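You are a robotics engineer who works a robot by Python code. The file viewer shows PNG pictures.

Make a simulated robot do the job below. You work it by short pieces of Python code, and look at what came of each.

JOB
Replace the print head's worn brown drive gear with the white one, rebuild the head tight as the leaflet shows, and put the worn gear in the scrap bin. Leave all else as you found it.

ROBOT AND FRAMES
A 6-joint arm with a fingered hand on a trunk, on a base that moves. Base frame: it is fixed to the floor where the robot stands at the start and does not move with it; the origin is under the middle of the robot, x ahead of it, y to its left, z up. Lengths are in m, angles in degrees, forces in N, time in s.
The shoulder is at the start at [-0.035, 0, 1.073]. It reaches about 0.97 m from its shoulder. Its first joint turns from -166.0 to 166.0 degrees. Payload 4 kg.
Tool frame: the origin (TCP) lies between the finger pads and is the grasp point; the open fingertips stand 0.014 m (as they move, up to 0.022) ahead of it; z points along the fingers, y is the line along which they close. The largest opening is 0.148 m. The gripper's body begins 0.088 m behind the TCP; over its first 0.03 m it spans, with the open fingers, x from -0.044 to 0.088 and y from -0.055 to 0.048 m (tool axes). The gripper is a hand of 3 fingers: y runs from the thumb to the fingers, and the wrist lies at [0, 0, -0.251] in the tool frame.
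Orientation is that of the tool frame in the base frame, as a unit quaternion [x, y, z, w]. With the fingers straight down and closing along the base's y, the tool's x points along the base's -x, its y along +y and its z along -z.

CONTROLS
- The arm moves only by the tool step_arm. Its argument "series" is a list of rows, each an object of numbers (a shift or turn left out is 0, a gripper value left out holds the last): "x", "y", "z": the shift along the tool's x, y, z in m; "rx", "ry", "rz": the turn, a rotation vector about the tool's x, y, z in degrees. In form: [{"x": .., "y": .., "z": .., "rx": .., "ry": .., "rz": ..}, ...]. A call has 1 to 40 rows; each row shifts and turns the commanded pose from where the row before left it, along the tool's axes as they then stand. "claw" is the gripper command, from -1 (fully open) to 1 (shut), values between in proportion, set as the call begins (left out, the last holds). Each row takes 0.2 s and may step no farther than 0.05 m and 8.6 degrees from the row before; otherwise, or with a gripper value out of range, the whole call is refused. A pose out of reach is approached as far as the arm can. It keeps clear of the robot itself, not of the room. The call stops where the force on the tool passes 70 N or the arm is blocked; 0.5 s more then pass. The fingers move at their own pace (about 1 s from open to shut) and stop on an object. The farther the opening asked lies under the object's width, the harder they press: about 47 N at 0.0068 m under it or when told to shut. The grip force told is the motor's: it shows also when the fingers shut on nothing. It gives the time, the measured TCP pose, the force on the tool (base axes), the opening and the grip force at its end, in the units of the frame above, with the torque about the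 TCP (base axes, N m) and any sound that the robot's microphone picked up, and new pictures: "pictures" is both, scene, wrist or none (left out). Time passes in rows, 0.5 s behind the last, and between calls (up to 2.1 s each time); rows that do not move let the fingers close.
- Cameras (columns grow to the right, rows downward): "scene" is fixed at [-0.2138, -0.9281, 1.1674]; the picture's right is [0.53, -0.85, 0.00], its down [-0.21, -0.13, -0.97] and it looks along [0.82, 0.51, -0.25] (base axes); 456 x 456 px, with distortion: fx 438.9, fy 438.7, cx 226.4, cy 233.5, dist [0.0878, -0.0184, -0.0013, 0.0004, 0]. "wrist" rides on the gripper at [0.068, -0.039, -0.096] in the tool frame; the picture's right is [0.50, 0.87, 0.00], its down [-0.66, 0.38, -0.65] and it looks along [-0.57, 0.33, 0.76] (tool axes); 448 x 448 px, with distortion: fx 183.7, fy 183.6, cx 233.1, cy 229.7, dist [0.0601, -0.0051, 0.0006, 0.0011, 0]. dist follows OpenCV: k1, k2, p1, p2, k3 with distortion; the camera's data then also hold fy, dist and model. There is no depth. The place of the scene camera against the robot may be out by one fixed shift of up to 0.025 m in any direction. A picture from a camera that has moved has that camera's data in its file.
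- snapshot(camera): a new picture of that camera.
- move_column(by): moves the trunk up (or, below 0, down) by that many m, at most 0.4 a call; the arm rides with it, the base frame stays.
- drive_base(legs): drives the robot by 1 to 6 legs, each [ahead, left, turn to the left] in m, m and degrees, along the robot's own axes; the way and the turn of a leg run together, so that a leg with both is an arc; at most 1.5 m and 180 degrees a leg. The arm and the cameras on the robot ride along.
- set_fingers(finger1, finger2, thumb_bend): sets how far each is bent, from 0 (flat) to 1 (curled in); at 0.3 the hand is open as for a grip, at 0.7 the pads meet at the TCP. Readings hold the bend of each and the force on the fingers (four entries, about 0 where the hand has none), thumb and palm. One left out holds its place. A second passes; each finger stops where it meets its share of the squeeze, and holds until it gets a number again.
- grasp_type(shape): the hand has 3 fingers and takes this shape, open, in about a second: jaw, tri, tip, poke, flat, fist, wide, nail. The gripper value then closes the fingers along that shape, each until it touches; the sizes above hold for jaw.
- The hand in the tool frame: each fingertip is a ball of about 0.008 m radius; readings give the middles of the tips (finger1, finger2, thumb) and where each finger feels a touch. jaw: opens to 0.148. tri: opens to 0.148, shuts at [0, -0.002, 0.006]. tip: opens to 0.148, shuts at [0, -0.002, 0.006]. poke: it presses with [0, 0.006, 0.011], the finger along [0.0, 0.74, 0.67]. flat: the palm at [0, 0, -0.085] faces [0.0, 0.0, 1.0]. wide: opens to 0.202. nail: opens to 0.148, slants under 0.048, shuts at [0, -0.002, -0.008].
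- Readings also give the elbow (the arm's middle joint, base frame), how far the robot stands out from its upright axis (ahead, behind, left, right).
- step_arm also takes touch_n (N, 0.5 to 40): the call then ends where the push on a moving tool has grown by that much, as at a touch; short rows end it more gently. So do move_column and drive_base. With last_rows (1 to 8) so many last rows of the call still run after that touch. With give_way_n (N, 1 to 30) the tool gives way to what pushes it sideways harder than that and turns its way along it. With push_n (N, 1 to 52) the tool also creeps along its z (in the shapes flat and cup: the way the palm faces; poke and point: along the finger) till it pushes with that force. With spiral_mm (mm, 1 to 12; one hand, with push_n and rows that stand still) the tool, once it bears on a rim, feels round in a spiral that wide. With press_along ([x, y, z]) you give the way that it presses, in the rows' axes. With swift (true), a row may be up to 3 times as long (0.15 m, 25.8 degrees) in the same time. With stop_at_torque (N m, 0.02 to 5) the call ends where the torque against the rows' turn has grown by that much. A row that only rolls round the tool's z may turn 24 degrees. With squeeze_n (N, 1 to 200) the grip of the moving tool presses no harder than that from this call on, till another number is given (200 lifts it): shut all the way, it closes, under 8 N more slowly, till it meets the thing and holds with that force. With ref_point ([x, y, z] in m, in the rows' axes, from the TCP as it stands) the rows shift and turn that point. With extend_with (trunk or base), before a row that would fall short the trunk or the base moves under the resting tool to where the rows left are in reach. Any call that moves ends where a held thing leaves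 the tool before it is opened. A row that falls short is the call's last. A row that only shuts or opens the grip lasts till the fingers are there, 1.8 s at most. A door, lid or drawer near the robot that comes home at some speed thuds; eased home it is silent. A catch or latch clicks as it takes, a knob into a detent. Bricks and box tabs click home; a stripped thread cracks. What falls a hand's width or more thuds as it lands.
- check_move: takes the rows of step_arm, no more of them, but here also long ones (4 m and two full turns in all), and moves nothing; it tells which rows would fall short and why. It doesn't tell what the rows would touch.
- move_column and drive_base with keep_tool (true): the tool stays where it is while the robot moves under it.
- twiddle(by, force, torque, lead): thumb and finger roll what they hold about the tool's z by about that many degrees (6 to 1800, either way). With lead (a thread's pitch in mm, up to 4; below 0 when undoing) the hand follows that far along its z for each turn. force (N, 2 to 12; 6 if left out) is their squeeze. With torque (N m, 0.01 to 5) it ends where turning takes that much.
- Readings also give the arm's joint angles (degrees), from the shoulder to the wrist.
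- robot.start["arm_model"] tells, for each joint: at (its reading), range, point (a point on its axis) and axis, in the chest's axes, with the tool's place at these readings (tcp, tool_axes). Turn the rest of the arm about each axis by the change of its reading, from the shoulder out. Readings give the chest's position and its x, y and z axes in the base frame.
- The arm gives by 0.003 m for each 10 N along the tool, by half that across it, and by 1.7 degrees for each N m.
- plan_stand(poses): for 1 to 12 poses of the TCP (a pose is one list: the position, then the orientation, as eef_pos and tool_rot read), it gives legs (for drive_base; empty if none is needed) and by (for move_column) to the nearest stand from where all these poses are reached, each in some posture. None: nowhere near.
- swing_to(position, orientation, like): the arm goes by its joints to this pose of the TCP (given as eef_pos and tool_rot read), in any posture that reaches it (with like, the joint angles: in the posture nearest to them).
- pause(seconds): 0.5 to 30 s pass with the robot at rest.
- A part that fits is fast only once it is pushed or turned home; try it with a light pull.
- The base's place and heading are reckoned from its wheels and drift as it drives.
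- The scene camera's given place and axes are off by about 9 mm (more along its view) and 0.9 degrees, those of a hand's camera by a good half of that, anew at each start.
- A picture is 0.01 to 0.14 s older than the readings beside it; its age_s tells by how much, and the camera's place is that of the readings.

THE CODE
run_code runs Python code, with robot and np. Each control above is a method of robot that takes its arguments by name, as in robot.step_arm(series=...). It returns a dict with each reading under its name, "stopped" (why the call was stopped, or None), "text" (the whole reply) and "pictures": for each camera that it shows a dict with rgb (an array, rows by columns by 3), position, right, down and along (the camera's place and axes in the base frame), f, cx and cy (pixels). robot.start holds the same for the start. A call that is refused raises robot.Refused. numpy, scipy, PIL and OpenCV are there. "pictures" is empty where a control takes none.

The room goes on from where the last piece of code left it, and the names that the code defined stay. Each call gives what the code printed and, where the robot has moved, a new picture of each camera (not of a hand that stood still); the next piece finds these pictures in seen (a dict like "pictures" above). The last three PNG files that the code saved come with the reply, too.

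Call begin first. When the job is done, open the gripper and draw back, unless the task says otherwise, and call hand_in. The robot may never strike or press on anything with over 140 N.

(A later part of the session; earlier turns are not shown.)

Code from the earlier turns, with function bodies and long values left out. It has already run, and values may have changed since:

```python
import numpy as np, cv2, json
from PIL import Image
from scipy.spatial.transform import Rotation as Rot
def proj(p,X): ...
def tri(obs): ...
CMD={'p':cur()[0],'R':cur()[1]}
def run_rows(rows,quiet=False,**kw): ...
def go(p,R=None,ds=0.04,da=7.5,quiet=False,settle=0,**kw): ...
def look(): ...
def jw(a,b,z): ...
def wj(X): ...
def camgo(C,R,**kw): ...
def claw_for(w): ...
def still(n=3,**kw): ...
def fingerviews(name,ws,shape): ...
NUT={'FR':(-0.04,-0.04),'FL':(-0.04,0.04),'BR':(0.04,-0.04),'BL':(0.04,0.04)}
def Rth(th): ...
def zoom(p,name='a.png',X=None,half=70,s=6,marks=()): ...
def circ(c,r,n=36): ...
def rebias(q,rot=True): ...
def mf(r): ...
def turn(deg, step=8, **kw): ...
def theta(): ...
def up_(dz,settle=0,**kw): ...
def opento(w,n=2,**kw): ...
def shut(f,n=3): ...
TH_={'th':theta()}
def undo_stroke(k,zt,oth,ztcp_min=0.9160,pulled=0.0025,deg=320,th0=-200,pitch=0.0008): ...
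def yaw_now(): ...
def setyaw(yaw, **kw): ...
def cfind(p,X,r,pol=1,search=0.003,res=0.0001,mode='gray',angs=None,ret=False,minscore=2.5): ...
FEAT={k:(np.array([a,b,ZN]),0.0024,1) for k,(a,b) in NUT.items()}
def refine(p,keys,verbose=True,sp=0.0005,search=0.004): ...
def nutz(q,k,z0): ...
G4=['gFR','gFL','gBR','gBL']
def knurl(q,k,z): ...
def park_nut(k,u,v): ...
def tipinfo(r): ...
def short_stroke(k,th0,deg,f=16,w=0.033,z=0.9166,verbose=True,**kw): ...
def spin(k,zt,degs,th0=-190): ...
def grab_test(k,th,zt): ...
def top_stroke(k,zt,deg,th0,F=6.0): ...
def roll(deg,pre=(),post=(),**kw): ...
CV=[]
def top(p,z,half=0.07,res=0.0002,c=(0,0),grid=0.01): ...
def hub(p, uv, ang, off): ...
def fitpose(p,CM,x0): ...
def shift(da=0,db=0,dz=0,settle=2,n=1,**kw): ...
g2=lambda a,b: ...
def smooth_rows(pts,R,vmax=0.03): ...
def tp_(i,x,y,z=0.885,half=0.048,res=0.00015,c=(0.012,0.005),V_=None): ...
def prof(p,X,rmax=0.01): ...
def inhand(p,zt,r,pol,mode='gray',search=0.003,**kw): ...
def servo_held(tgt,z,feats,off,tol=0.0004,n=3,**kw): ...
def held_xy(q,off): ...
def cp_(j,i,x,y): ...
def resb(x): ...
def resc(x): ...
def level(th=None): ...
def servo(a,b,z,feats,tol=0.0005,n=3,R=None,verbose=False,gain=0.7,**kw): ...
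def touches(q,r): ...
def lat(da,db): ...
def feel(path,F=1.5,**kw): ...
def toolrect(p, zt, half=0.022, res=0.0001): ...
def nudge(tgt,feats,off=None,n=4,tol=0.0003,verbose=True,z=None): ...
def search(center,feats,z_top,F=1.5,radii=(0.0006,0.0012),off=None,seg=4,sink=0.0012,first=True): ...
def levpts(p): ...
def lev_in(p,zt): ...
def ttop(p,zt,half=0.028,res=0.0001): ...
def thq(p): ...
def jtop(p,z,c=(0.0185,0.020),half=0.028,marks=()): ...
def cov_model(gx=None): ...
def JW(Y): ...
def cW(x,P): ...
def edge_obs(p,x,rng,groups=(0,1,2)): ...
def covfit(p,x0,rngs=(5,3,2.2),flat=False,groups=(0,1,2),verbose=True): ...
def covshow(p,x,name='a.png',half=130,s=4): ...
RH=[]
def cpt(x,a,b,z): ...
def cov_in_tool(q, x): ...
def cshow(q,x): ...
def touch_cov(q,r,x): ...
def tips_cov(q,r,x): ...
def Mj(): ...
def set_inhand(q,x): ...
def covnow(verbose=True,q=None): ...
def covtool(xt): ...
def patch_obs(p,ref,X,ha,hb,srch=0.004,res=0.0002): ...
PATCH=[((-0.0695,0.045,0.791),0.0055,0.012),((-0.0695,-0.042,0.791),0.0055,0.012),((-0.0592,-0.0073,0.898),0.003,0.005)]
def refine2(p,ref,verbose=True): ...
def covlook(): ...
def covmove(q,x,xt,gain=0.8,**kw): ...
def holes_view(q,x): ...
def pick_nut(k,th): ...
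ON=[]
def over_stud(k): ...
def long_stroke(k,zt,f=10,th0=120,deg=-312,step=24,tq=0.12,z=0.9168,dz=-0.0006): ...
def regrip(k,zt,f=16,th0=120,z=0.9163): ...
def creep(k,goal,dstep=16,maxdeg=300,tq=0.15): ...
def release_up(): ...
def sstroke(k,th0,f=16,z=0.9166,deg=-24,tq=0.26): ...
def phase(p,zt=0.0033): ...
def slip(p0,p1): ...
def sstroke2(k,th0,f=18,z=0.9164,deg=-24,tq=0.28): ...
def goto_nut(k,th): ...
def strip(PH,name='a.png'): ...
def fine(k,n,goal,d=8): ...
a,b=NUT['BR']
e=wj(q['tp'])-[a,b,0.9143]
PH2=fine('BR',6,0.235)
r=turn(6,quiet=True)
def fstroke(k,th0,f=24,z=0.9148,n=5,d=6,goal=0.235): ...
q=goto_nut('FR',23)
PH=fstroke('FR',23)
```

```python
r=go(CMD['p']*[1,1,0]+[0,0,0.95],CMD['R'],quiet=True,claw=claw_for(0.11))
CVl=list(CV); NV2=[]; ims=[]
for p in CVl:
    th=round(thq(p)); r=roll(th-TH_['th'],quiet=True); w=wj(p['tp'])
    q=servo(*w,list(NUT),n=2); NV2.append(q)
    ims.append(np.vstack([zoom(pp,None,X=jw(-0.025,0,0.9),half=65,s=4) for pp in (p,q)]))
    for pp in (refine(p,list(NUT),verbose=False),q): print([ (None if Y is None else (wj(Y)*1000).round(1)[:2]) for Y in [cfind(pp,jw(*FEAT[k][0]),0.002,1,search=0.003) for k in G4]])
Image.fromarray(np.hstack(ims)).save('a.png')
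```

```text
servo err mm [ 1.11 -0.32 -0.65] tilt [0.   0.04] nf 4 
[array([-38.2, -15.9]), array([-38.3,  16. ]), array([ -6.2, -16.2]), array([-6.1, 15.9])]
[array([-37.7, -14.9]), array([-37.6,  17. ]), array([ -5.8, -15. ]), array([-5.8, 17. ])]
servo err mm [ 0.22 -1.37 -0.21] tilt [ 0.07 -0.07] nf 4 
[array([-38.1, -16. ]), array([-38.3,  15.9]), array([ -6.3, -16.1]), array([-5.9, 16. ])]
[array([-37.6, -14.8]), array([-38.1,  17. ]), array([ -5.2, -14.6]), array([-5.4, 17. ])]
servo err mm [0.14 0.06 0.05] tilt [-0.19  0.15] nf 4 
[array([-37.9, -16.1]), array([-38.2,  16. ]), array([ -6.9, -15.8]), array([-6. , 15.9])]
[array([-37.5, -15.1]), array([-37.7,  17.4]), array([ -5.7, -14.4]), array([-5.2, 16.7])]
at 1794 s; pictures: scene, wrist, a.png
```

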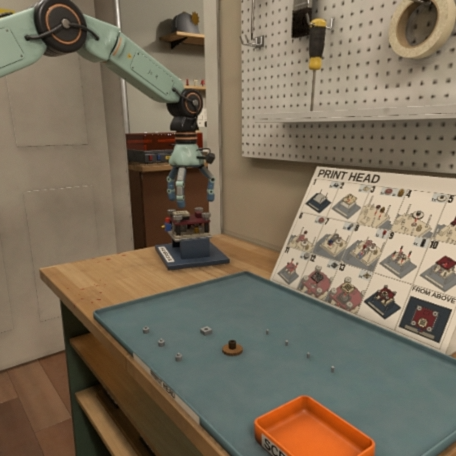

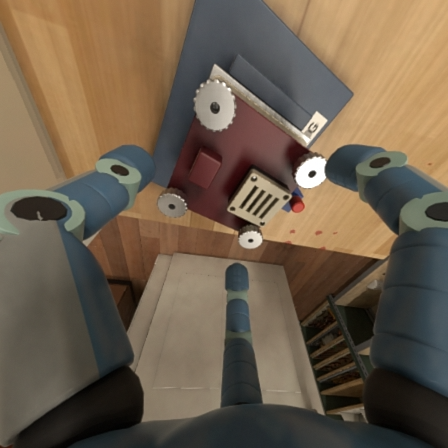

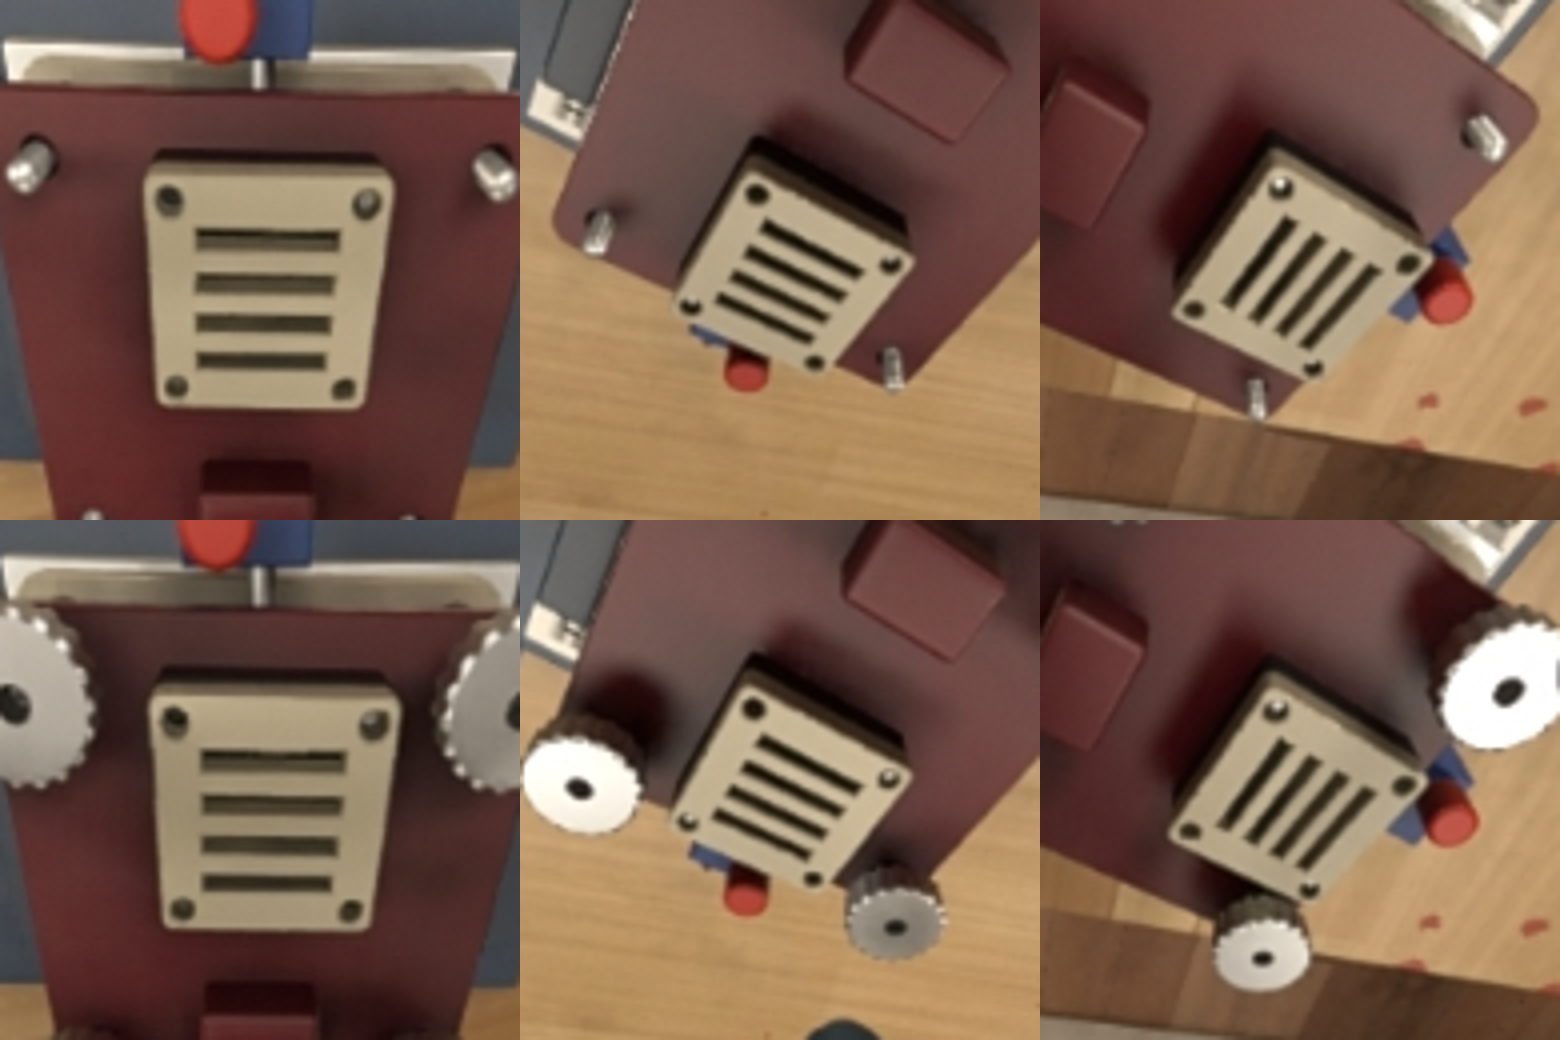

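```python
def guardrel(views):
    obs={k:[] for k in G4}; xs=[]
    for pp in views:
        xx=covfit(pp,np.r_[0,0,0.8945,0,0,0],groups=(0,),flat=True); xs.append(xx)
        for k in G4:
            Y=cfind(pp,jw(*FEAT[k][0]),0.002,1,search=0.003)
            if Y is not None: obs[k].append((pp,proj(pp,Y)[0]))
    xm=np.mean(xs,0)
    for k in G4:
        X,e=tri(obs[k]); print(' ',k,(wj(X)*1000).round(2),'in cover',(Rot.from_rotvec(xm[3:]).inv().apply(wj(X)-xm[:3])*1000).round(2),e)
print('before'); guardrel(CVl); print('now'); guardrel(NV2)
# raw readings vs nut-based
for q in NV2: print((wj(q['tp'])*1000).round(1))
ims=[np.vstack([top(pp,0.912,half=0.026,res=0.0001,c=(-0.022,0),grid=0.01) for pp in (p,q)]) for p,q in zip(CVl,NV2)]
Image.fromarray(np.hstack(ims)).save('a.png')
```

```text
before
cover mm [ -0.97   0.08 894.9 ] rot(a,b,z) deg [-0.   -0.   -0.13] n [86, 0, 0] mad [0.1, None, None]
cover mm [  0.77   0.65 894.85] rot(a,b,z) deg [-0.   -0.    0.08] n [65, 0, 0] mad [0.11, None, None]
cover mm [  0.51  -0.98 895.15] rot(a,b,z) deg [ 0.   -0.    0.09] n [71, 0, 0] mad [0.09, None, None]
  gFR [-38.13 -15.99 911.81] in cover [-38.24 -15.9   16.85] [0.0001, 0.0001, 0.0001]
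  gFL [-38.26  15.97 912.01] in cover [-38.36  16.06  17.05] [0.0001, 0.0001, 0.0001]
  gBR [ -6.43 -16.05 912.39] in cover [ -6.54 -15.96  17.42] [0.0001, 0.0003, 0.0003]
  gBL [ -6.02  15.96 911.85] in cover [-6.12 16.04 16.88] [0.0, 0.0, 0.0]
now
cover mm [ -0.56   0.52 894.79] rot(a,b,z) deg [-0.    0.   -0.59] n [63, 0, 0] mad [0.18, None, None]
cover mm [  1.71   0.94 894.47] rot(a,b,z) deg [ 0.   -0.    0.01] n [35, 0, 0] mad [0.15, None, None]
cover mm [  0.44  -0.46 895.18] rot(a,b,z) deg [-0.   -0.   -0.26] n [48, 0, 0] mad [0.1, None, None]
  gFR [-37.69 -14.94 911.77] in cover [-38.15 -15.46  16.95] [0.0, 0.0001, 0.0001]
  gFL [-37.63  17.06 912.42] in cover [-38.25  16.54  17.6 ] [0.0001, 0.0001, 0.0002]
  gBR [ -5.58 -14.71 911.84] in cover [ -6.04 -15.08  17.03] [0.0003, 0.0003, 0.0004]
  gBL [ -5.52  17.   911.53] in cover [-6.13 16.64 16.72] [0.0001, 0.0001, 0.0001]
[  2.6   0.3 948.9]
[ -0.2  -0.9 950.3]
[  0.5  -0.7 950.3]
at 1794 s; pictures: a.png
```

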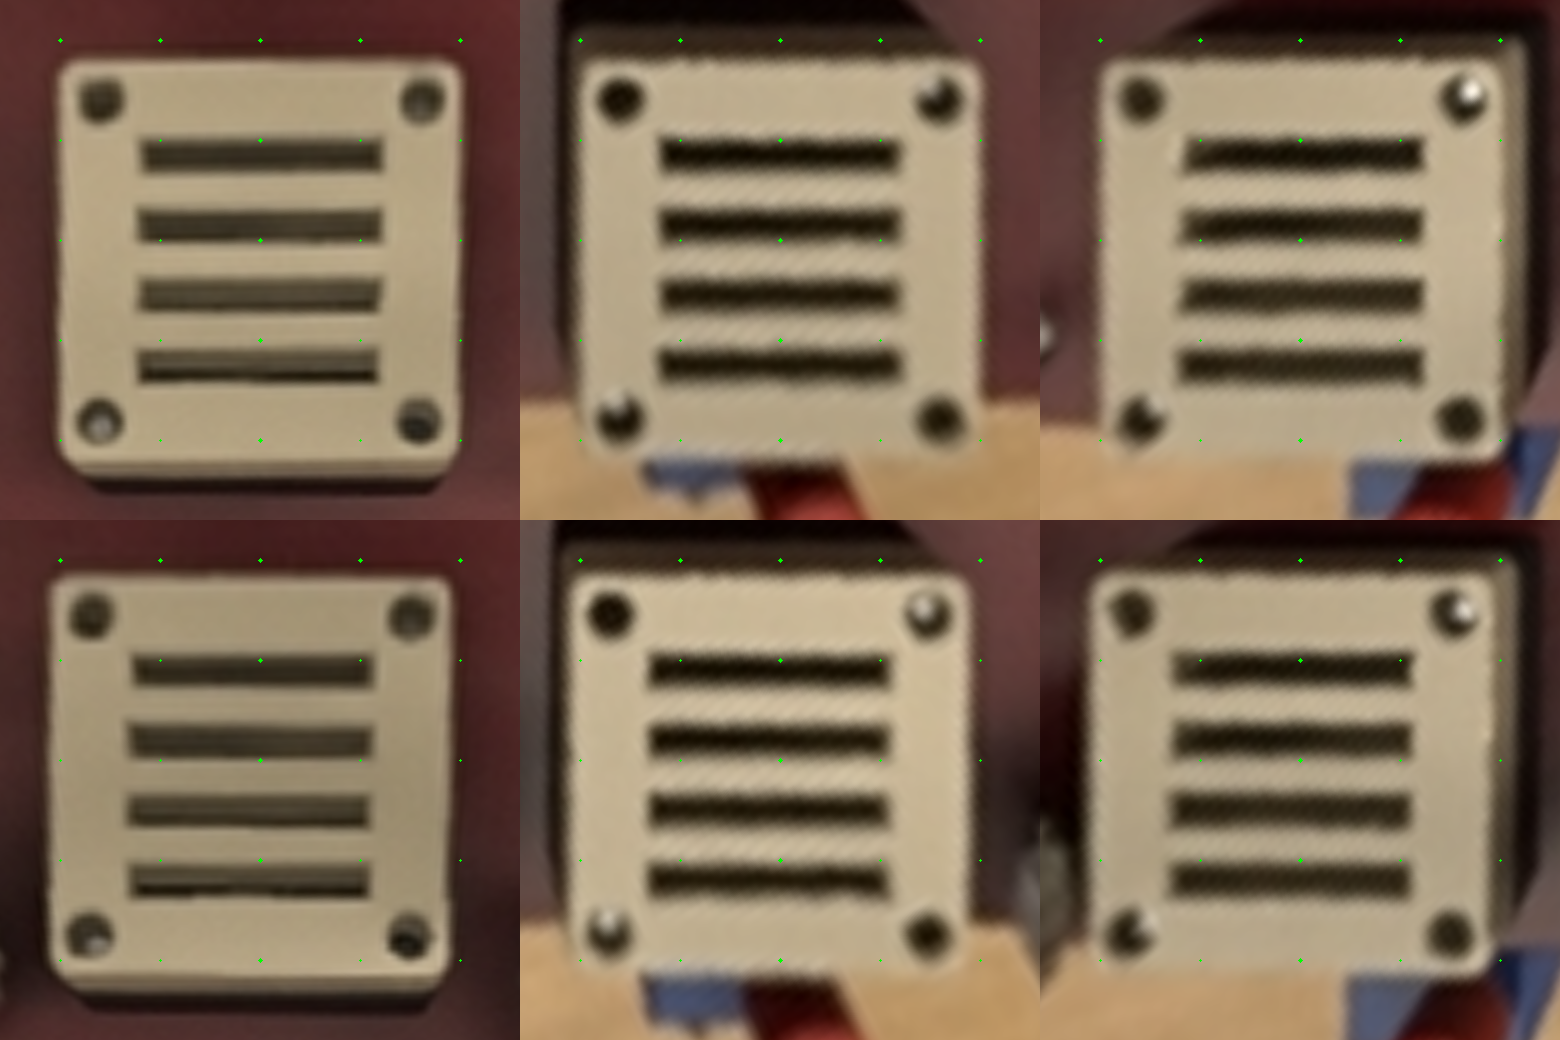

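```python
r=roll(0-TH_['th'],quiet=True)
q=servo(-0.0218,0.0005,0.94,list(NUT),n=2)
r=shut(8,8); print(tipinfo(r))
r=run_rows([dict(z=0.001)]*22,touch_n=1.5,quiet=True); print(r['stopped'],r['eef_pos'],mf(r),tipinfo(r))
for F_ in (4,8):
    r=run_rows([dict(x=0)]*6,push_n=F_,quiet=True); print(F_,r['eef_pos'],mf(r),tipinfo(r))
```

```text
servo err mm [ 0.11 -0.93 -0.03] tilt [ 0.23 -0.06] nf 4 
open 0.0000 rho [6.6 6.8 6. ] ang [ 26. 154. -85.] z [7.  7.3 5.1] ff [0.0, 0.1, 0.0]
  >> heard: snap
stopped in row 15: the force on the tool changed by as much as was asked; the commanded pose now lies on the row's line, as far along as the tool got [0.7484, -0.1844, 0.9286] [-0.58 -0.09  1.4 ] open 0.0000 rho [6.6 6.8 6. ] ang [ 26. 154. -85.] z [7.  7.3 5.1] ff [0.0, 0.0, 0.0]
4 [0.7485, -0.1844, 0.9284] [-0.31 -0.03  3.39] open 0.0000 rho [6.6 6.8 6. ] ang [ 26. 154. -85.] z [7.  7.3 5.1] ff [0.1, 0.0, 0.0]
8 [0.7487, -0.1842, 0.9282] [-0.12  0.08  7.02] open 0.0000 rho [5.3 6.8 6. ] ang [ 14. 154. -85.] z [6.9 7.3 5.1] ff [0.0, 0.1, 0.1]
at 1809 s; pictures: scene, wrist
```

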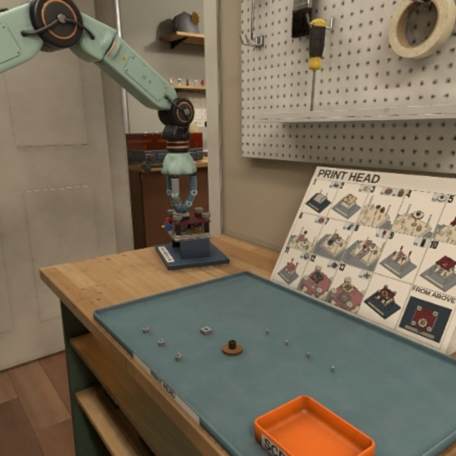

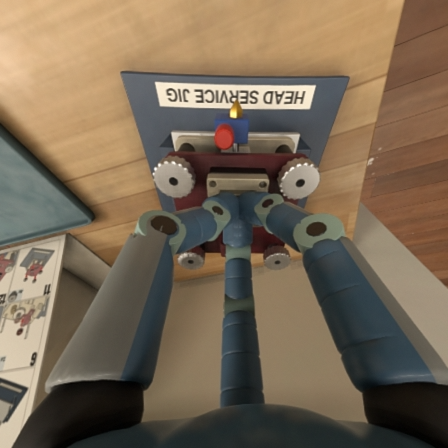

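```python
r=run_rows([dict(z=-0.004),dict(z=-0.01),dict(z=-0.01)],quiet=True); opento(0.11,4)
def three_views():
    out=[]
    for p in CVl:
        th=round(thq(p)); r=roll(th-TH_['th'],quiet=True); w=wj(p['tp'])
        q=servo(*w,list(NUT),n=2); out.append(q)
    return out
NV3=three_views(); guardrel(NV3)
ims=[np.vstack([top(pp,0.912,half=0.026,res=0.0001,c=(-0.022,0),grid=0.01) for pp in (p,q)]) for p,q in zip(CVl,NV3)]
Image.fromarray(np.hstack(ims)).save('a.png')
```

```text
servo err mm [ 0.16  0.55 -0.8 ] tilt [-0.33 -0.02] nf 4 
servo err mm [0.29 0.15 0.1 ] tilt [-0.26  0.32] nf 4 
servo err mm [-0.03  0.57 -0.48] tilt [-0.25 -0.07] nf 4 
cover mm [ -0.97   0.53 894.95] rot(a,b,z) deg [-0.   -0.   -0.22] n [64, 0, 0] mad [0.17, None, None]
cover mm [  2.05   0.68 894.05] rot(a,b,z) deg [ 0.   -0.   -0.22] n [25, 0, 0] mad [0.08, None, None]
cover mm [  0.15  -0.17 894.72] rot(a,b,z) deg [-0.   -0.   -0.29] n [49, 0, 0] mad [0.1, None, None]
  gFR [-38.07 -15.4  911.88] in cover [-38.42 -15.91  17.31] [0.0001, 0.0, 0.0002]
  gFL [-38.11  16.51 912.3 ] in cover [-38.59  16.    17.72] [0.0002, 0.0002, 0.0002]
  gBR [ -6.35 -15.36 912.54] in cover [ -6.69 -15.73  17.96] [0.0003, 0.0002, 0.0003]
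  gBL [ -5.98  16.43 911.82] in cover [-6.46 16.06 17.25] [0.0001, 0.0, 0.0001]
at 1822 s; pictures: scene, wrist, a.png
```

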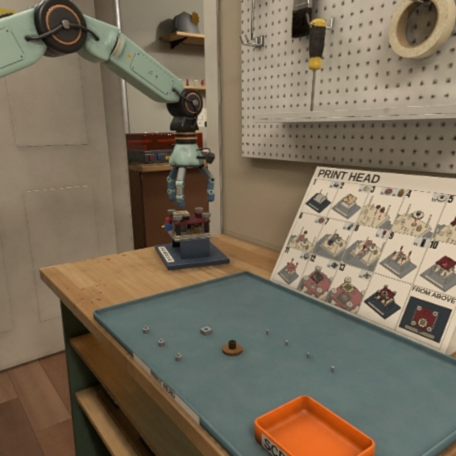

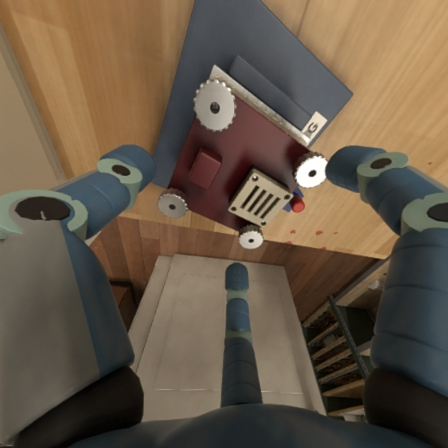

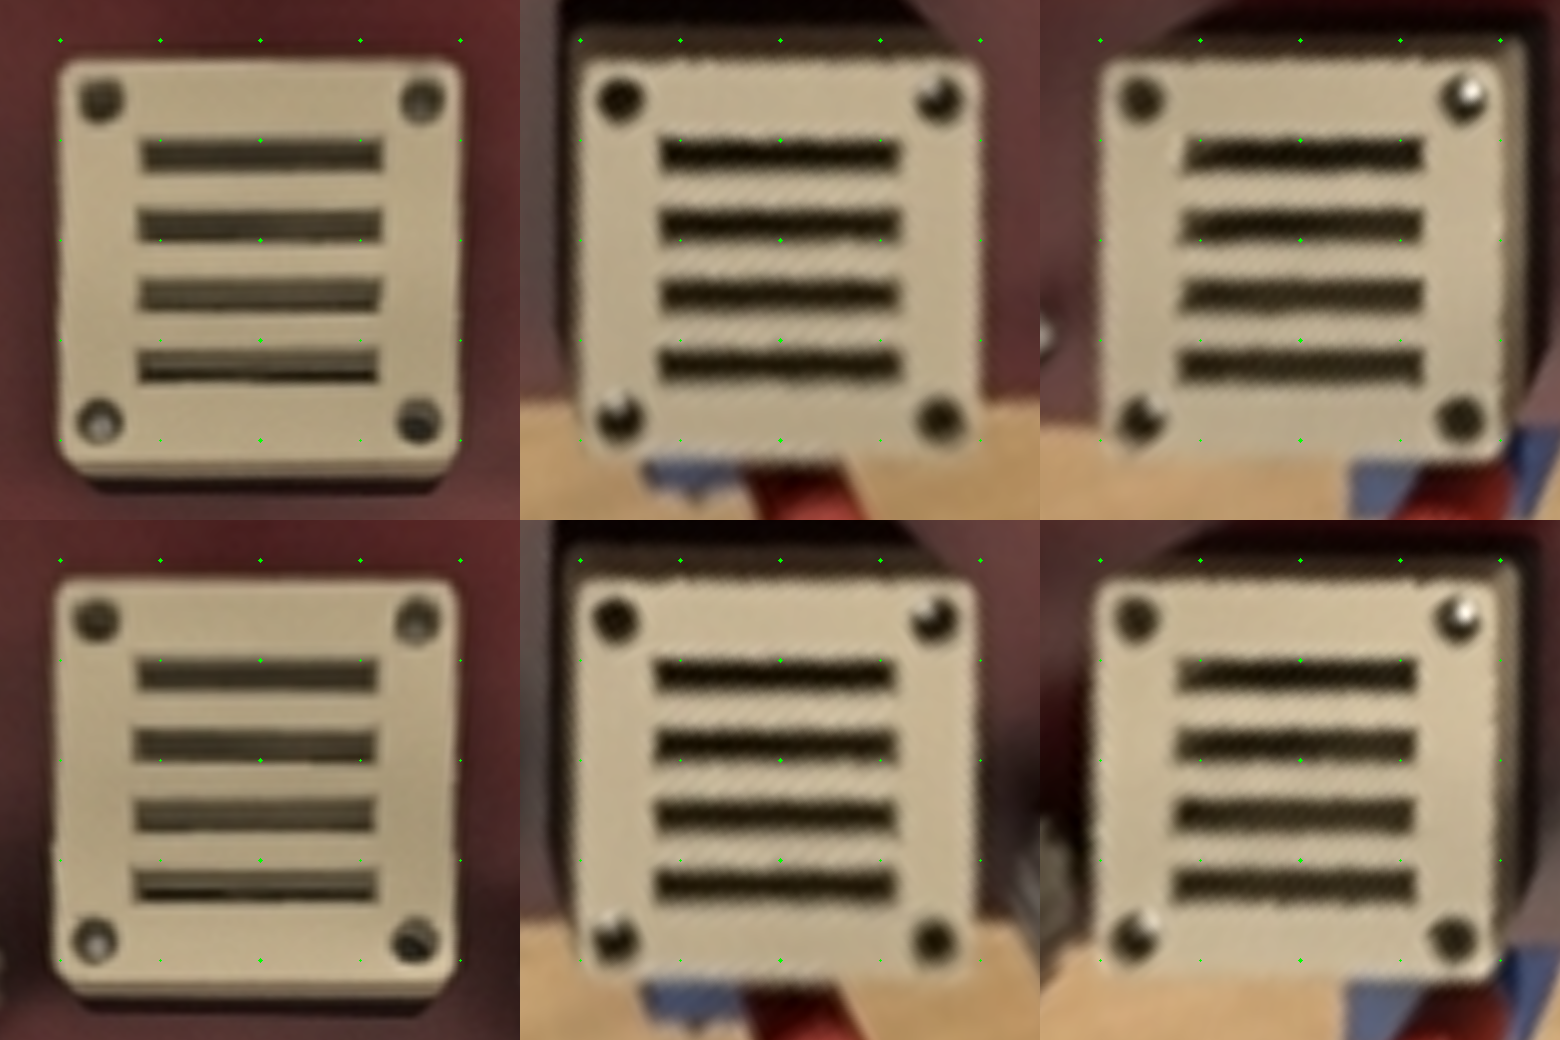

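```python
for k_,v_ in zip(G4,[(-0.0381,-0.0154),(-0.0381,0.0165),(-0.0062,-0.0154),(-0.006,0.0165)]): FEAT[k_]=(np.array([v_[0],v_[1],0.912]),0.002,1)
q=goto_nut('FL',-4); print(nutz(q,'FL',0.913))
PH=fstroke('FL',-4,z=0.9152,n=4); PHb=fstroke('FL',-4,z=0.9152,n=4); strip(PH+PHb)
```

```text
servo err mm [-0.97 -0.45  0.02] tilt [-0.41  0.11] nf 3 
servo err mm [-0.45 -0.44  0.51] tilt [-0.41  0.12] nf 3 
0.9132940421778017
FL e [-0.1  1.  -0.1] pre [0.0, 0.0, 0.0] [ 0.29  0.12 -0.5 ]
    open 0.0207 rho [15.5 17.1 16.6] ang [ 31. 147. -92.] z [4.9 5.2 5. ] ff [19.8, 20.6, 23.6] [-1.01 -0.48  0.06] [-0.02, 0.0, -0.01]
   6 lag 0.9 T [0.04, 0.05, 0.06] [-1.05 -0.04 -2.64] open 0.0207 rho [15.5 17.5 18. ] ang [ 31. 154. -90.] z [4.9 5.4 5.7] ff [19.1, 23.4, 25.1]
   12 lag 0.4 T [-0.01, -0.06, -0.06] [-3.29 -2.03 -0.27] open 0.0200 rho [17.8 15.4 16.3] ang [ 28. 169. -91.] z [5.7 4.1 5.1] ff [24.5, 21.8, 20.3]
   18 lag -3.5 T [-0.06, 0.03, 0.04] [-2.45 -5.17 -1.74] open 0.0201 rho [19.4 15.1 16.3] ang [ 19. 151. -91.] z [6.8 4.1 5.1] ff [25.7, 21.7, 18.2]
   24 lag -3.1 T [0.1, 0.18, 0.19] [-3.37 -3.77  0.05] open 0.0196 rho [18.8 15.5 16.3] ang [ 24. 153. -90.] z [4.8 4.4 5.8] ff [26.3, 28.5, 16.3]
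FL e [0.3 0.5 0.1] pre [0.0, 0.0, 0.0] [0.13 0.14 0.16]
    open 0.0205 rho [16.5 16.5 17. ] ang [ 33. 149. -90.] z [4.3 5.5 5. ] ff [22.1, 20.5, 22.9] [ 0.25 -0.36  0.18] [-0.02, -0.01, 0.06]
   6 lag 5.3 T [0.04, 0.07, 0.04] [-1.93  0.56 -3.45] open 0.0207 rho [15.9 16.5 17.7] ang [ 29. 149. -90.] z [5.1 5.5 4.6] ff [19.5, 21.3, 22.6]
   12 lag 9.2 T [0.05, 0.11, 0.06] [-0.1   2.75 -3.5 ] open 0.0207 rho [15.7 16.5 17.4] ang [ 24. 149. -91.] z [4.8 5.5 4.7] ff [19.3, 22.7, 21.4]
   18 lag 6.3 T [0.08, 0.07, 0.09] [-0.15  2.76 -3.62] open 0.0206 rho [17.  16.9 17.8] ang [ 30. 153. -90.] z [4.4 4.4 5. ] ff [18.8, 24.3, 23.0]
   24 lag 5.9 T [0.1, 0.09, 0.07] [ 0.28  2.43 -3.62] open 0.0204 rho [15.3 16.5 17.8] ang [ 32. 153. -90.] z [4.9 4.9 5. ] ff [18.4, 24.5, 22.8]
at 1858 s; pictures: scene, wrist, a.png
```

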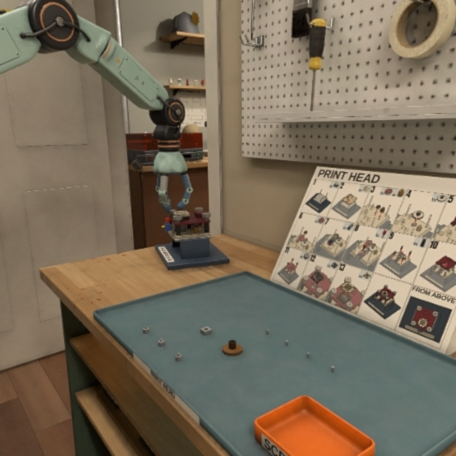

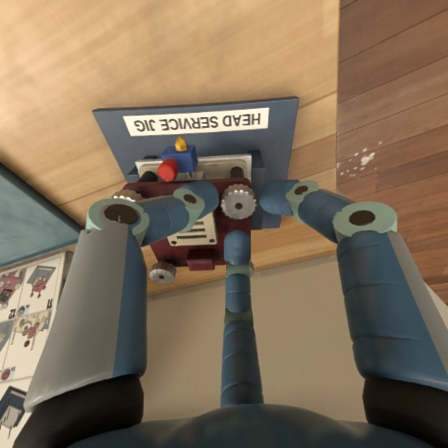

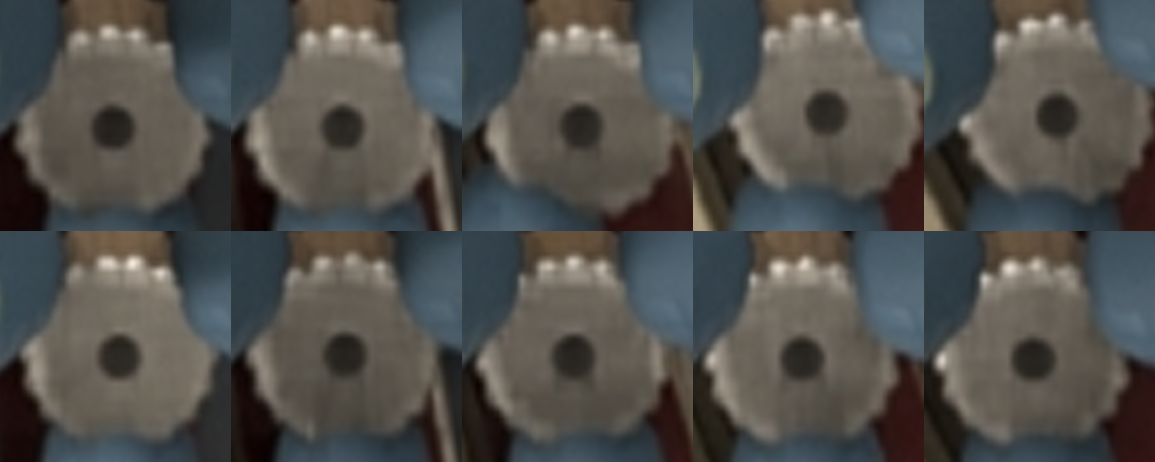

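```python
PH=[]
for i in range(2): PH+=fstroke('FL',-4,f=22,z=0.9152,n=4)
strip(PH)
```

```text
FL e [ 0.8  1.5 -0.7] pre [0.0, 0.0, 0.1] [ 1.02  1.12 -0.2 ]
    open 0.0198 rho [16.6 17.4 15.9] ang [ 28. 153. -90.] z [6.  5.7 5.3] ff [20.2, 19.6, 19.0] [-0.55 -0.16  0.  ] [-0.01, 0.01, 0.02]
   6 lag 5.6 T [0.03, 0.06, 0.12] [ 0.99 -1.15 -1.4 ] open 0.0198 rho [16.9 18.  15.9] ang [ 28. 149. -90.] z [6.4 5.3 5.3] ff [21.5, 21.1, 17.2]
   12 lag 4.5 T [0.08, 0.07, 0.1] [-0.73 -0.31 -2.93] open 0.0198 rho [16.9 18.  15.9] ang [ 28. 149. -90.] z [6.4 5.3 5.3] ff [22.3, 20.0, 17.3]
   18 lag 3.6 T [0.15, 0.14, 0.15] [-1.41 -0.54 -2.3 ] open 0.0198 rho [16.9 18.  15.9] ang [ 29. 149. -90.] z [6.4 5.3 5.3] ff [22.7, 20.5, 16.7]
   24 lag 3.5 T [0.1, 0.16, 0.15] [-2.46 -2.06 -2.9 ] open 0.0198 rho [16.9 18.  15.9] ang [ 29. 149. -90.] z [6.4 5.3 5.3] ff [21.8, 21.2, 17.2]
FL e [0.6 1.3 1.2] pre [0.0, 0.0, 0.1] [-0.01 -0.14  1.3 ]
    open 0.0191 rho [16.9 15.3 16.3] ang [ 32. 149. -89.] z [6.  5.8 6.2] ff [14.4, 13.1, 14.8] [ 0.38 -0.33  0.12] [0.03, 0.0, 0.04]
   6 lag 5.4 T [0.08, 0.09, 0.07] [ 0.52 -1.41 -0.12] open 0.0189 rho [16.9 15.  16.3] ang [ 32. 146. -89.] z [6.  5.1 6.2] ff [21.0, 18.5, 22.6]
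   12 lag 9.8 T [0.05, 0.06, 0.06] [-1.64  1.39  0.11] open 0.0188 rho [16.4 16.  16.3] ang [ 27. 143. -89.] z [6.1 4.8 6.2] ff [19.8, 21.7, 21.1]
   18 lag 11.7 T [0.16, 0.18, 0.14] [-2.56  3.35 -0.02] open 0.0184 rho [15.5 16.7 16.3] ang [ 32. 142. -89.] z [5.  5.5 6.2] ff [19.3, 23.2, 21.7]
   24 lag 7.8 T [0.15, 0.16, 0.15] [-1.15  4.44 -0.11] open 0.0185 rho [15.1 17.3 16.3] ang [ 38. 147. -89.] z [4.9 5.5 6.2] ff [18.3, 22.6, 23.0]
at 1886 s; pictures: scene, wrist, a.png
```

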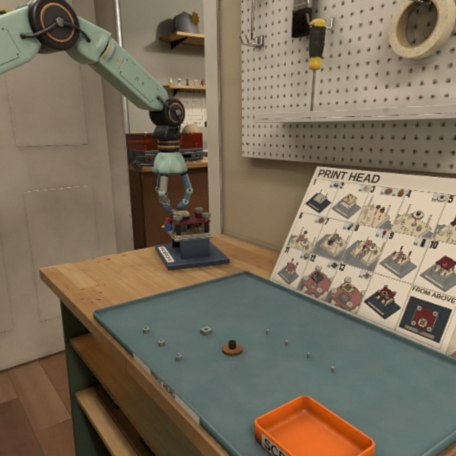

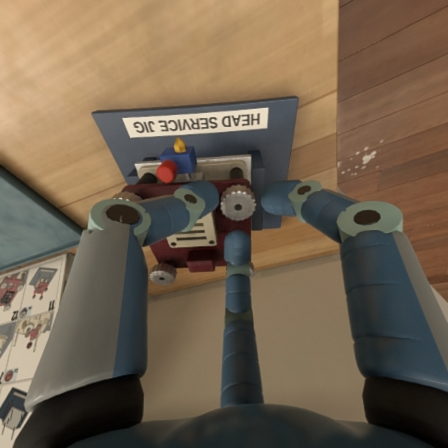

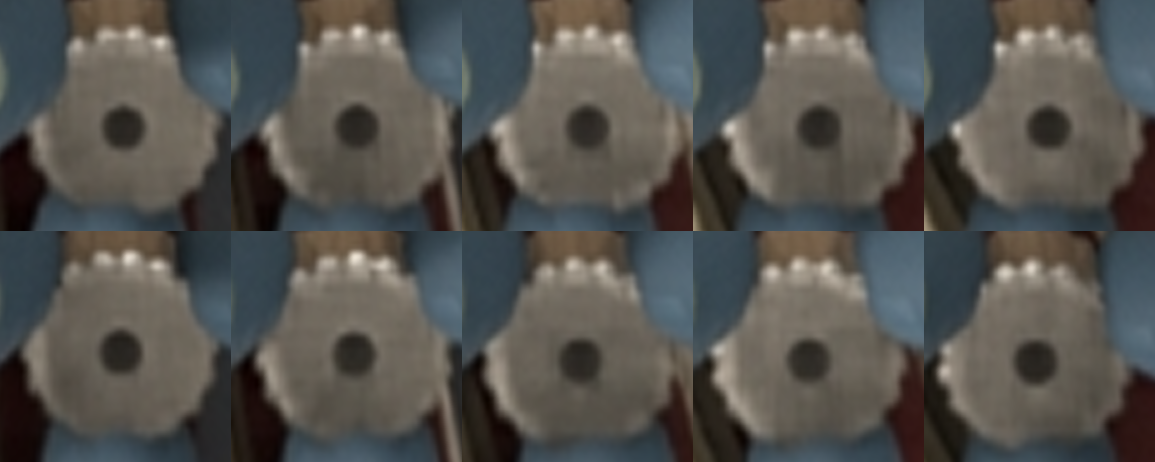

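```python
def fstroke(k,th0,f=24,z=0.9148,n=5,d=6,goal=0.235,back=3):
    a,b=NUT[k]; oth=G4+[m for m in ON if m!=k]
    q=refine(look(),oth,verbose=False); rebias(q,rot=False)
    r=go(jw(a,b,z),CMD['R'],quiet=True,settle=2)
    q=refine(look(),oth,verbose=False); e=wj(q['tp'])-[a,b,z]
    if np.linalg.norm(e)>0.0007: r=shift(*(-0.7*e),settle=1)
    print(k,'e',(e*1000).round(1),'pre',[r['finger forces'][i] for i in (0,1,4)],mf(r),'phase',round(phase(look()),1))
    r=shut(f,6); print('   ',tipinfo(r),mf(r),r['wrist_torque'])
    PH=fine(k,n,goal,d=d)
    r=turn(back,quiet=True); TH_['th']+=back
    r=run_rows([dict(x=0)]*3+[dict(z=-0.004),dict(z=-0.009)],claw=claw_for(0.032),quiet=True); r=go(CMD['p'],Rth(th0),da=8.4,quiet=True,settle=1); TH_['th']=th0
    return PH
PH=[]
for i in range(2): PH+=fstroke('FL',-4,f=22,z=0.9152,n=4,goal=0.225)
strip(PH)
```

```text
FL e [0.1 0.5 0.5] pre [0.0, 0.1, 0.0] [ 0.28 -0.41  0.2 ] phase 1.2
    open 0.0185 rho [16.6 17.1 15.9] ang [ 30. 151. -91.] z [5.7 5.  6.1] ff [18.1, 17.9, 20.0] [-0.82 -0.75  0.14] [-0.02, 0.03, -0.01]
   6 lag 5.4 T [0.11, 0.11, 0.1] [-2.61 -2.01 -0.32] open 0.0186 rho [17.9 16.4 15.9] ang [ 23. 147. -91.] z [4.6 4.2 6.1] ff [21.6, 19.0, 22.8]
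   12 lag 6.7 T [0.18, 0.14, 0.13] [-0.58 -0.18 -0.66] open 0.0185 rho [17.9 16.4 15.9] ang [ 23. 147. -91.] z [4.6 4.2 6.1] ff [22.7, 20.6, 20.9]
   18 lag 2.5 T [0.18, 0.2, 0.16] [-2.33 -0.07  0.62] open 0.0186 rho [18.  17.7 15. ] ang [ 33. 158. -89.] z [4.8 5.7 5.5] ff [22.5, 21.5, 19.7]
   24 lag 7.0 T [0.21, 0.19, 0.2] [-4.42 -2.14  0.11] open 0.0186 rho [17.9 17.3 15. ] ang [ 23. 153. -89.] z [4.6 5.4 5.5] ff [24.1, 20.6, 21.0]
FL e [ 0.5  0.1 -1.3] pre [0.0, 0.0, 0.1] [ 0.7  -0.06  0.1 ] phase -3.2
    open 0.0209 rho [16.8 17.8 17.9] ang [ 33. 151. -90.] z [5.  5.8 4.5] ff [13.9, 14.3, 14.3] [0.01 0.45 0.14] [0.02, -0.04, 0.0]
   6 lag 4.9 T [0.09, 0.06, 0.08] [ 0.27  2.01 -1.96] open 0.0213 rho [16.9 16.2 16.4] ang [ 27. 147. -90.] z [5.  4.8 5.2] ff [18.4, 20.0, 18.3]
   12 lag 10.1 T [0.17, 0.15, 0.19] [-0.98  0.19 -2.11] open 0.0212 rho [16.5 16.8 16.4] ang [ 26. 146. -90.] z [4.2 5.4 5.2] ff [17.8, 21.3, 20.0]
  >> heard: pop
   18 lag 8.4 T [0.22, 0.22, 0.11] [-2.8   0.92 -1.3 ] open 0.0202 rho [14.9 16.1 14.3] ang [ 35. 178. -89.] z [4.6 3.6 3.9] ff [19.4, 21.3, 16.0]
   24 lag 14.0 T [0.04, 0.05, 0.04] [-2.82 -1.52 -1.29] open 0.0200 rho [15.7 15.3 14.3] ang [ 29. 165. -89.] z [4.8 3.6 3.9] ff [21.4, 20.3, 14.9]
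at 1913 s; pictures: scene, wrist, a.png
```

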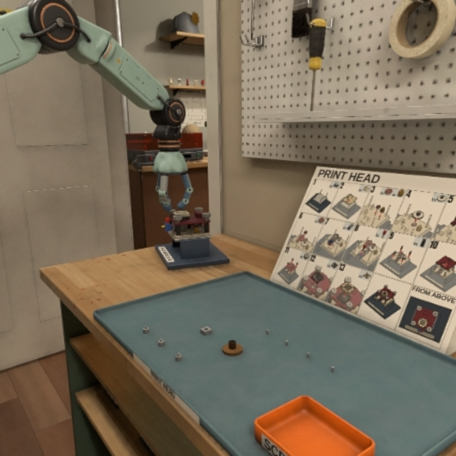

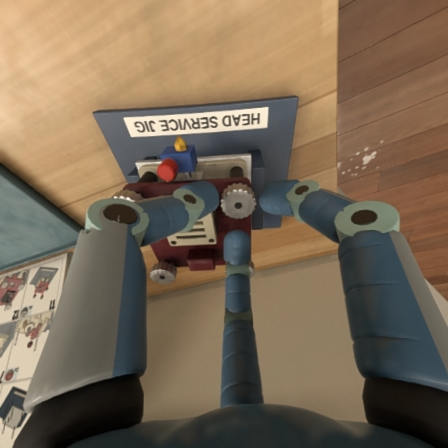

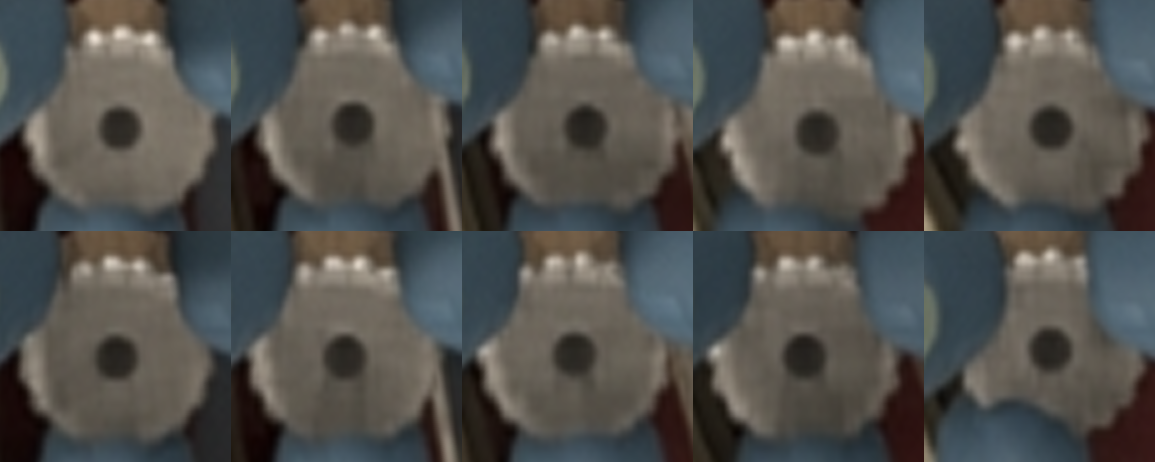

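```python
PH=fstroke('FL',-4,f=21,z=0.9148,n=4,goal=0.22); strip(PH)
```

```text
FL e [-0.5  0.5 -0.4] pre [0.0, 0.0, 0.0] [ 0.1   0.35 -0.1 ] phase 4.7
    open 0.0211 rho [17.6 17.  17. ] ang [ 31. 153. -89.] z [4.8 4.7 4.7] ff [17.6, 18.0, 18.1] [ 0.72 -0.33  0.14] [0.03, -0.02, 0.04]
   6 lag 5.4 T [0.06, 0.03, 0.05] [ 2.   -1.86  0.18] open 0.0211 rho [17.2 16.8 17. ] ang [ 28. 147. -89.] z [5.4 4.9 4.7] ff [17.1, 18.8, 19.4]
   12 lag 10.2 T [0.06, 0.11, 0.1] [-2.41  3.27 -1.86] open 0.0219 rho [16.5 16.8 17. ] ang [ 31. 147. -89.] z [4.5 4.9 4.7] ff [16.5, 19.5, 19.0]
   18 lag 14.3 T [0.19, 0.23, 0.23] [-1.1   3.06 -0.65] open 0.0215 rho [15.9 18.3 17.9] ang [ 29. 152. -89.] z [4.9 4.8 5.7] ff [16.4, 20.8, 19.1]
   24 lag 13.5 T [0.23, 0.19, 0.19] [-1.32  4.78 -0.07] open 0.0218 rho [15.9 16.9 17.9] ang [ 29. 153. -89.] z [4.9 5.3 5.7] ff [16.7, 21.0, 20.6]
at 1929 s; pictures: scene, wrist, a.png
```

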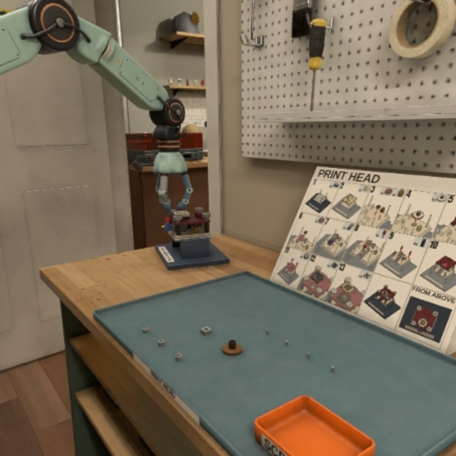

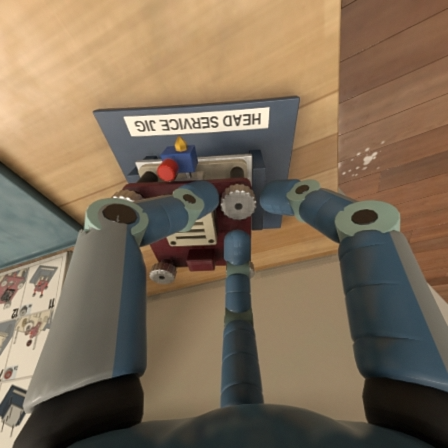

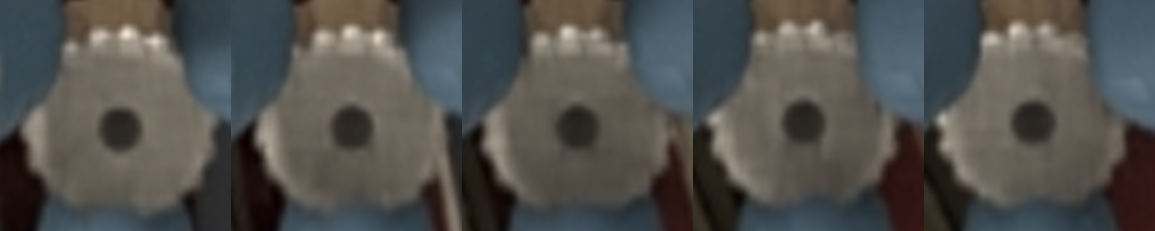

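```python
PH=fstroke('FL',-4,f=21,z=0.9148,n=4,goal=0.235); strip(PH,'b.png')
r=go(CMD['p']*[1,1,0]+[0,0,0.95],CMD['R'],quiet=True,claw=claw_for(0.11))
NV4=three_views(); guardrel(NV4)
ims=[np.vstack([top(pp,0.912,half=0.026,res=0.0001,c=(-0.022,0),grid=0.01) for pp in (p,q)]) for p,q in zip(NV3,NV4)]
Image.fromarray(np.hstack(ims)).save('a.png')
```

```text
FL e [-0.2 -0.9 -1. ] pre [0.1, 0.0, 0.1] [-0.62  0.27 -0.7 ] phase -6.7
    open 0.0212 rho [17.4 17.5 16. ] ang [ 28. 152. -91.] z [5.  6.3 5.2] ff [18.5, 18.4, 17.8] [-0.51 -0.62  0.06] [0.0, 0.0, 0.04]
   6 lag 4.1 T [0.15, 0.11, 0.09] [-1.27 -2.5   0.45] open 0.0211 rho [17.6 16.5 16. ] ang [ 28. 149. -91.] z [4.3 5.  5.2] ff [20.6, 17.7, 19.4]
   12 lag 8.9 T [0.15, 0.19, 0.12] [ 2.91 -1.43  0.03] open 0.0211 rho [17.5 15.2 16.8] ang [ 38. 142. -88.] z [4.8 5.  4.7] ff [19.8, 16.2, 22.4]
   18 lag 13.7 T [0.23, 0.21, 0.18] [ 4.64 -0.74  0.18] open 0.0209 rho [17.5 13.9 18.2] ang [ 28. 143. -87.] z [5.7 4.9 5.2] ff [21.4, 15.1, 24.2]
   24 lag 15.0 T [0.23, 0.22, 0.22] [ 3.93 -2.33  0.28] open 0.0212 rho [18.  13.6 18.2] ang [ 27. 149. -87.] z [5.  4.7 5.2] ff [20.4, 14.0, 25.3]
servo err mm [-0.45  0.25  0.65] tilt [-0.33  0.08] nf 4 
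servo err mm [-0.66  0.25  0.3 ] tilt [-0.48  0.12] nf 4 
servo err mm [ 0.7   0.55 -0.81] tilt [-0.49  0.  ] nf 4 
cover mm [ -0.73   0.54 894.83] rot(a,b,z) deg [-0.   -0.   -0.36] n [63, 0, 0] mad [0.16, None, None]
cover mm [  1.85   0.72 894.06] rot(a,b,z) deg [ 0.   -0.   -0.22] n [26, 0, 0] mad [0.07, None, None]
cover mm [  0.14  -0.05 894.68] rot(a,b,z) deg [-0.   -0.   -0.34] n [49, 0, 0] mad [0.09, None, None]
  gFR [-37.75 -15.8  911.69] in cover [-38.09 -16.41  17.16] [0.0, 0.0001, 0.0001]
  gFL [-37.89  16.16 912.28] in cover [-38.39  15.55  17.75] [0.0002, 0.0003, 0.0002]
  gBR [ -5.66 -16.06 911.52] in cover [ -5.99 -16.49  17.  ] [0.0001, 0.0001, 0.0001]
  gBL [ -5.6   16.   911.76] in cover [-6.1  15.57 17.23] [0.0001, 0.0001, 0.0001]
at 1954 s; pictures: scene, wrist, b.png, a.png
```

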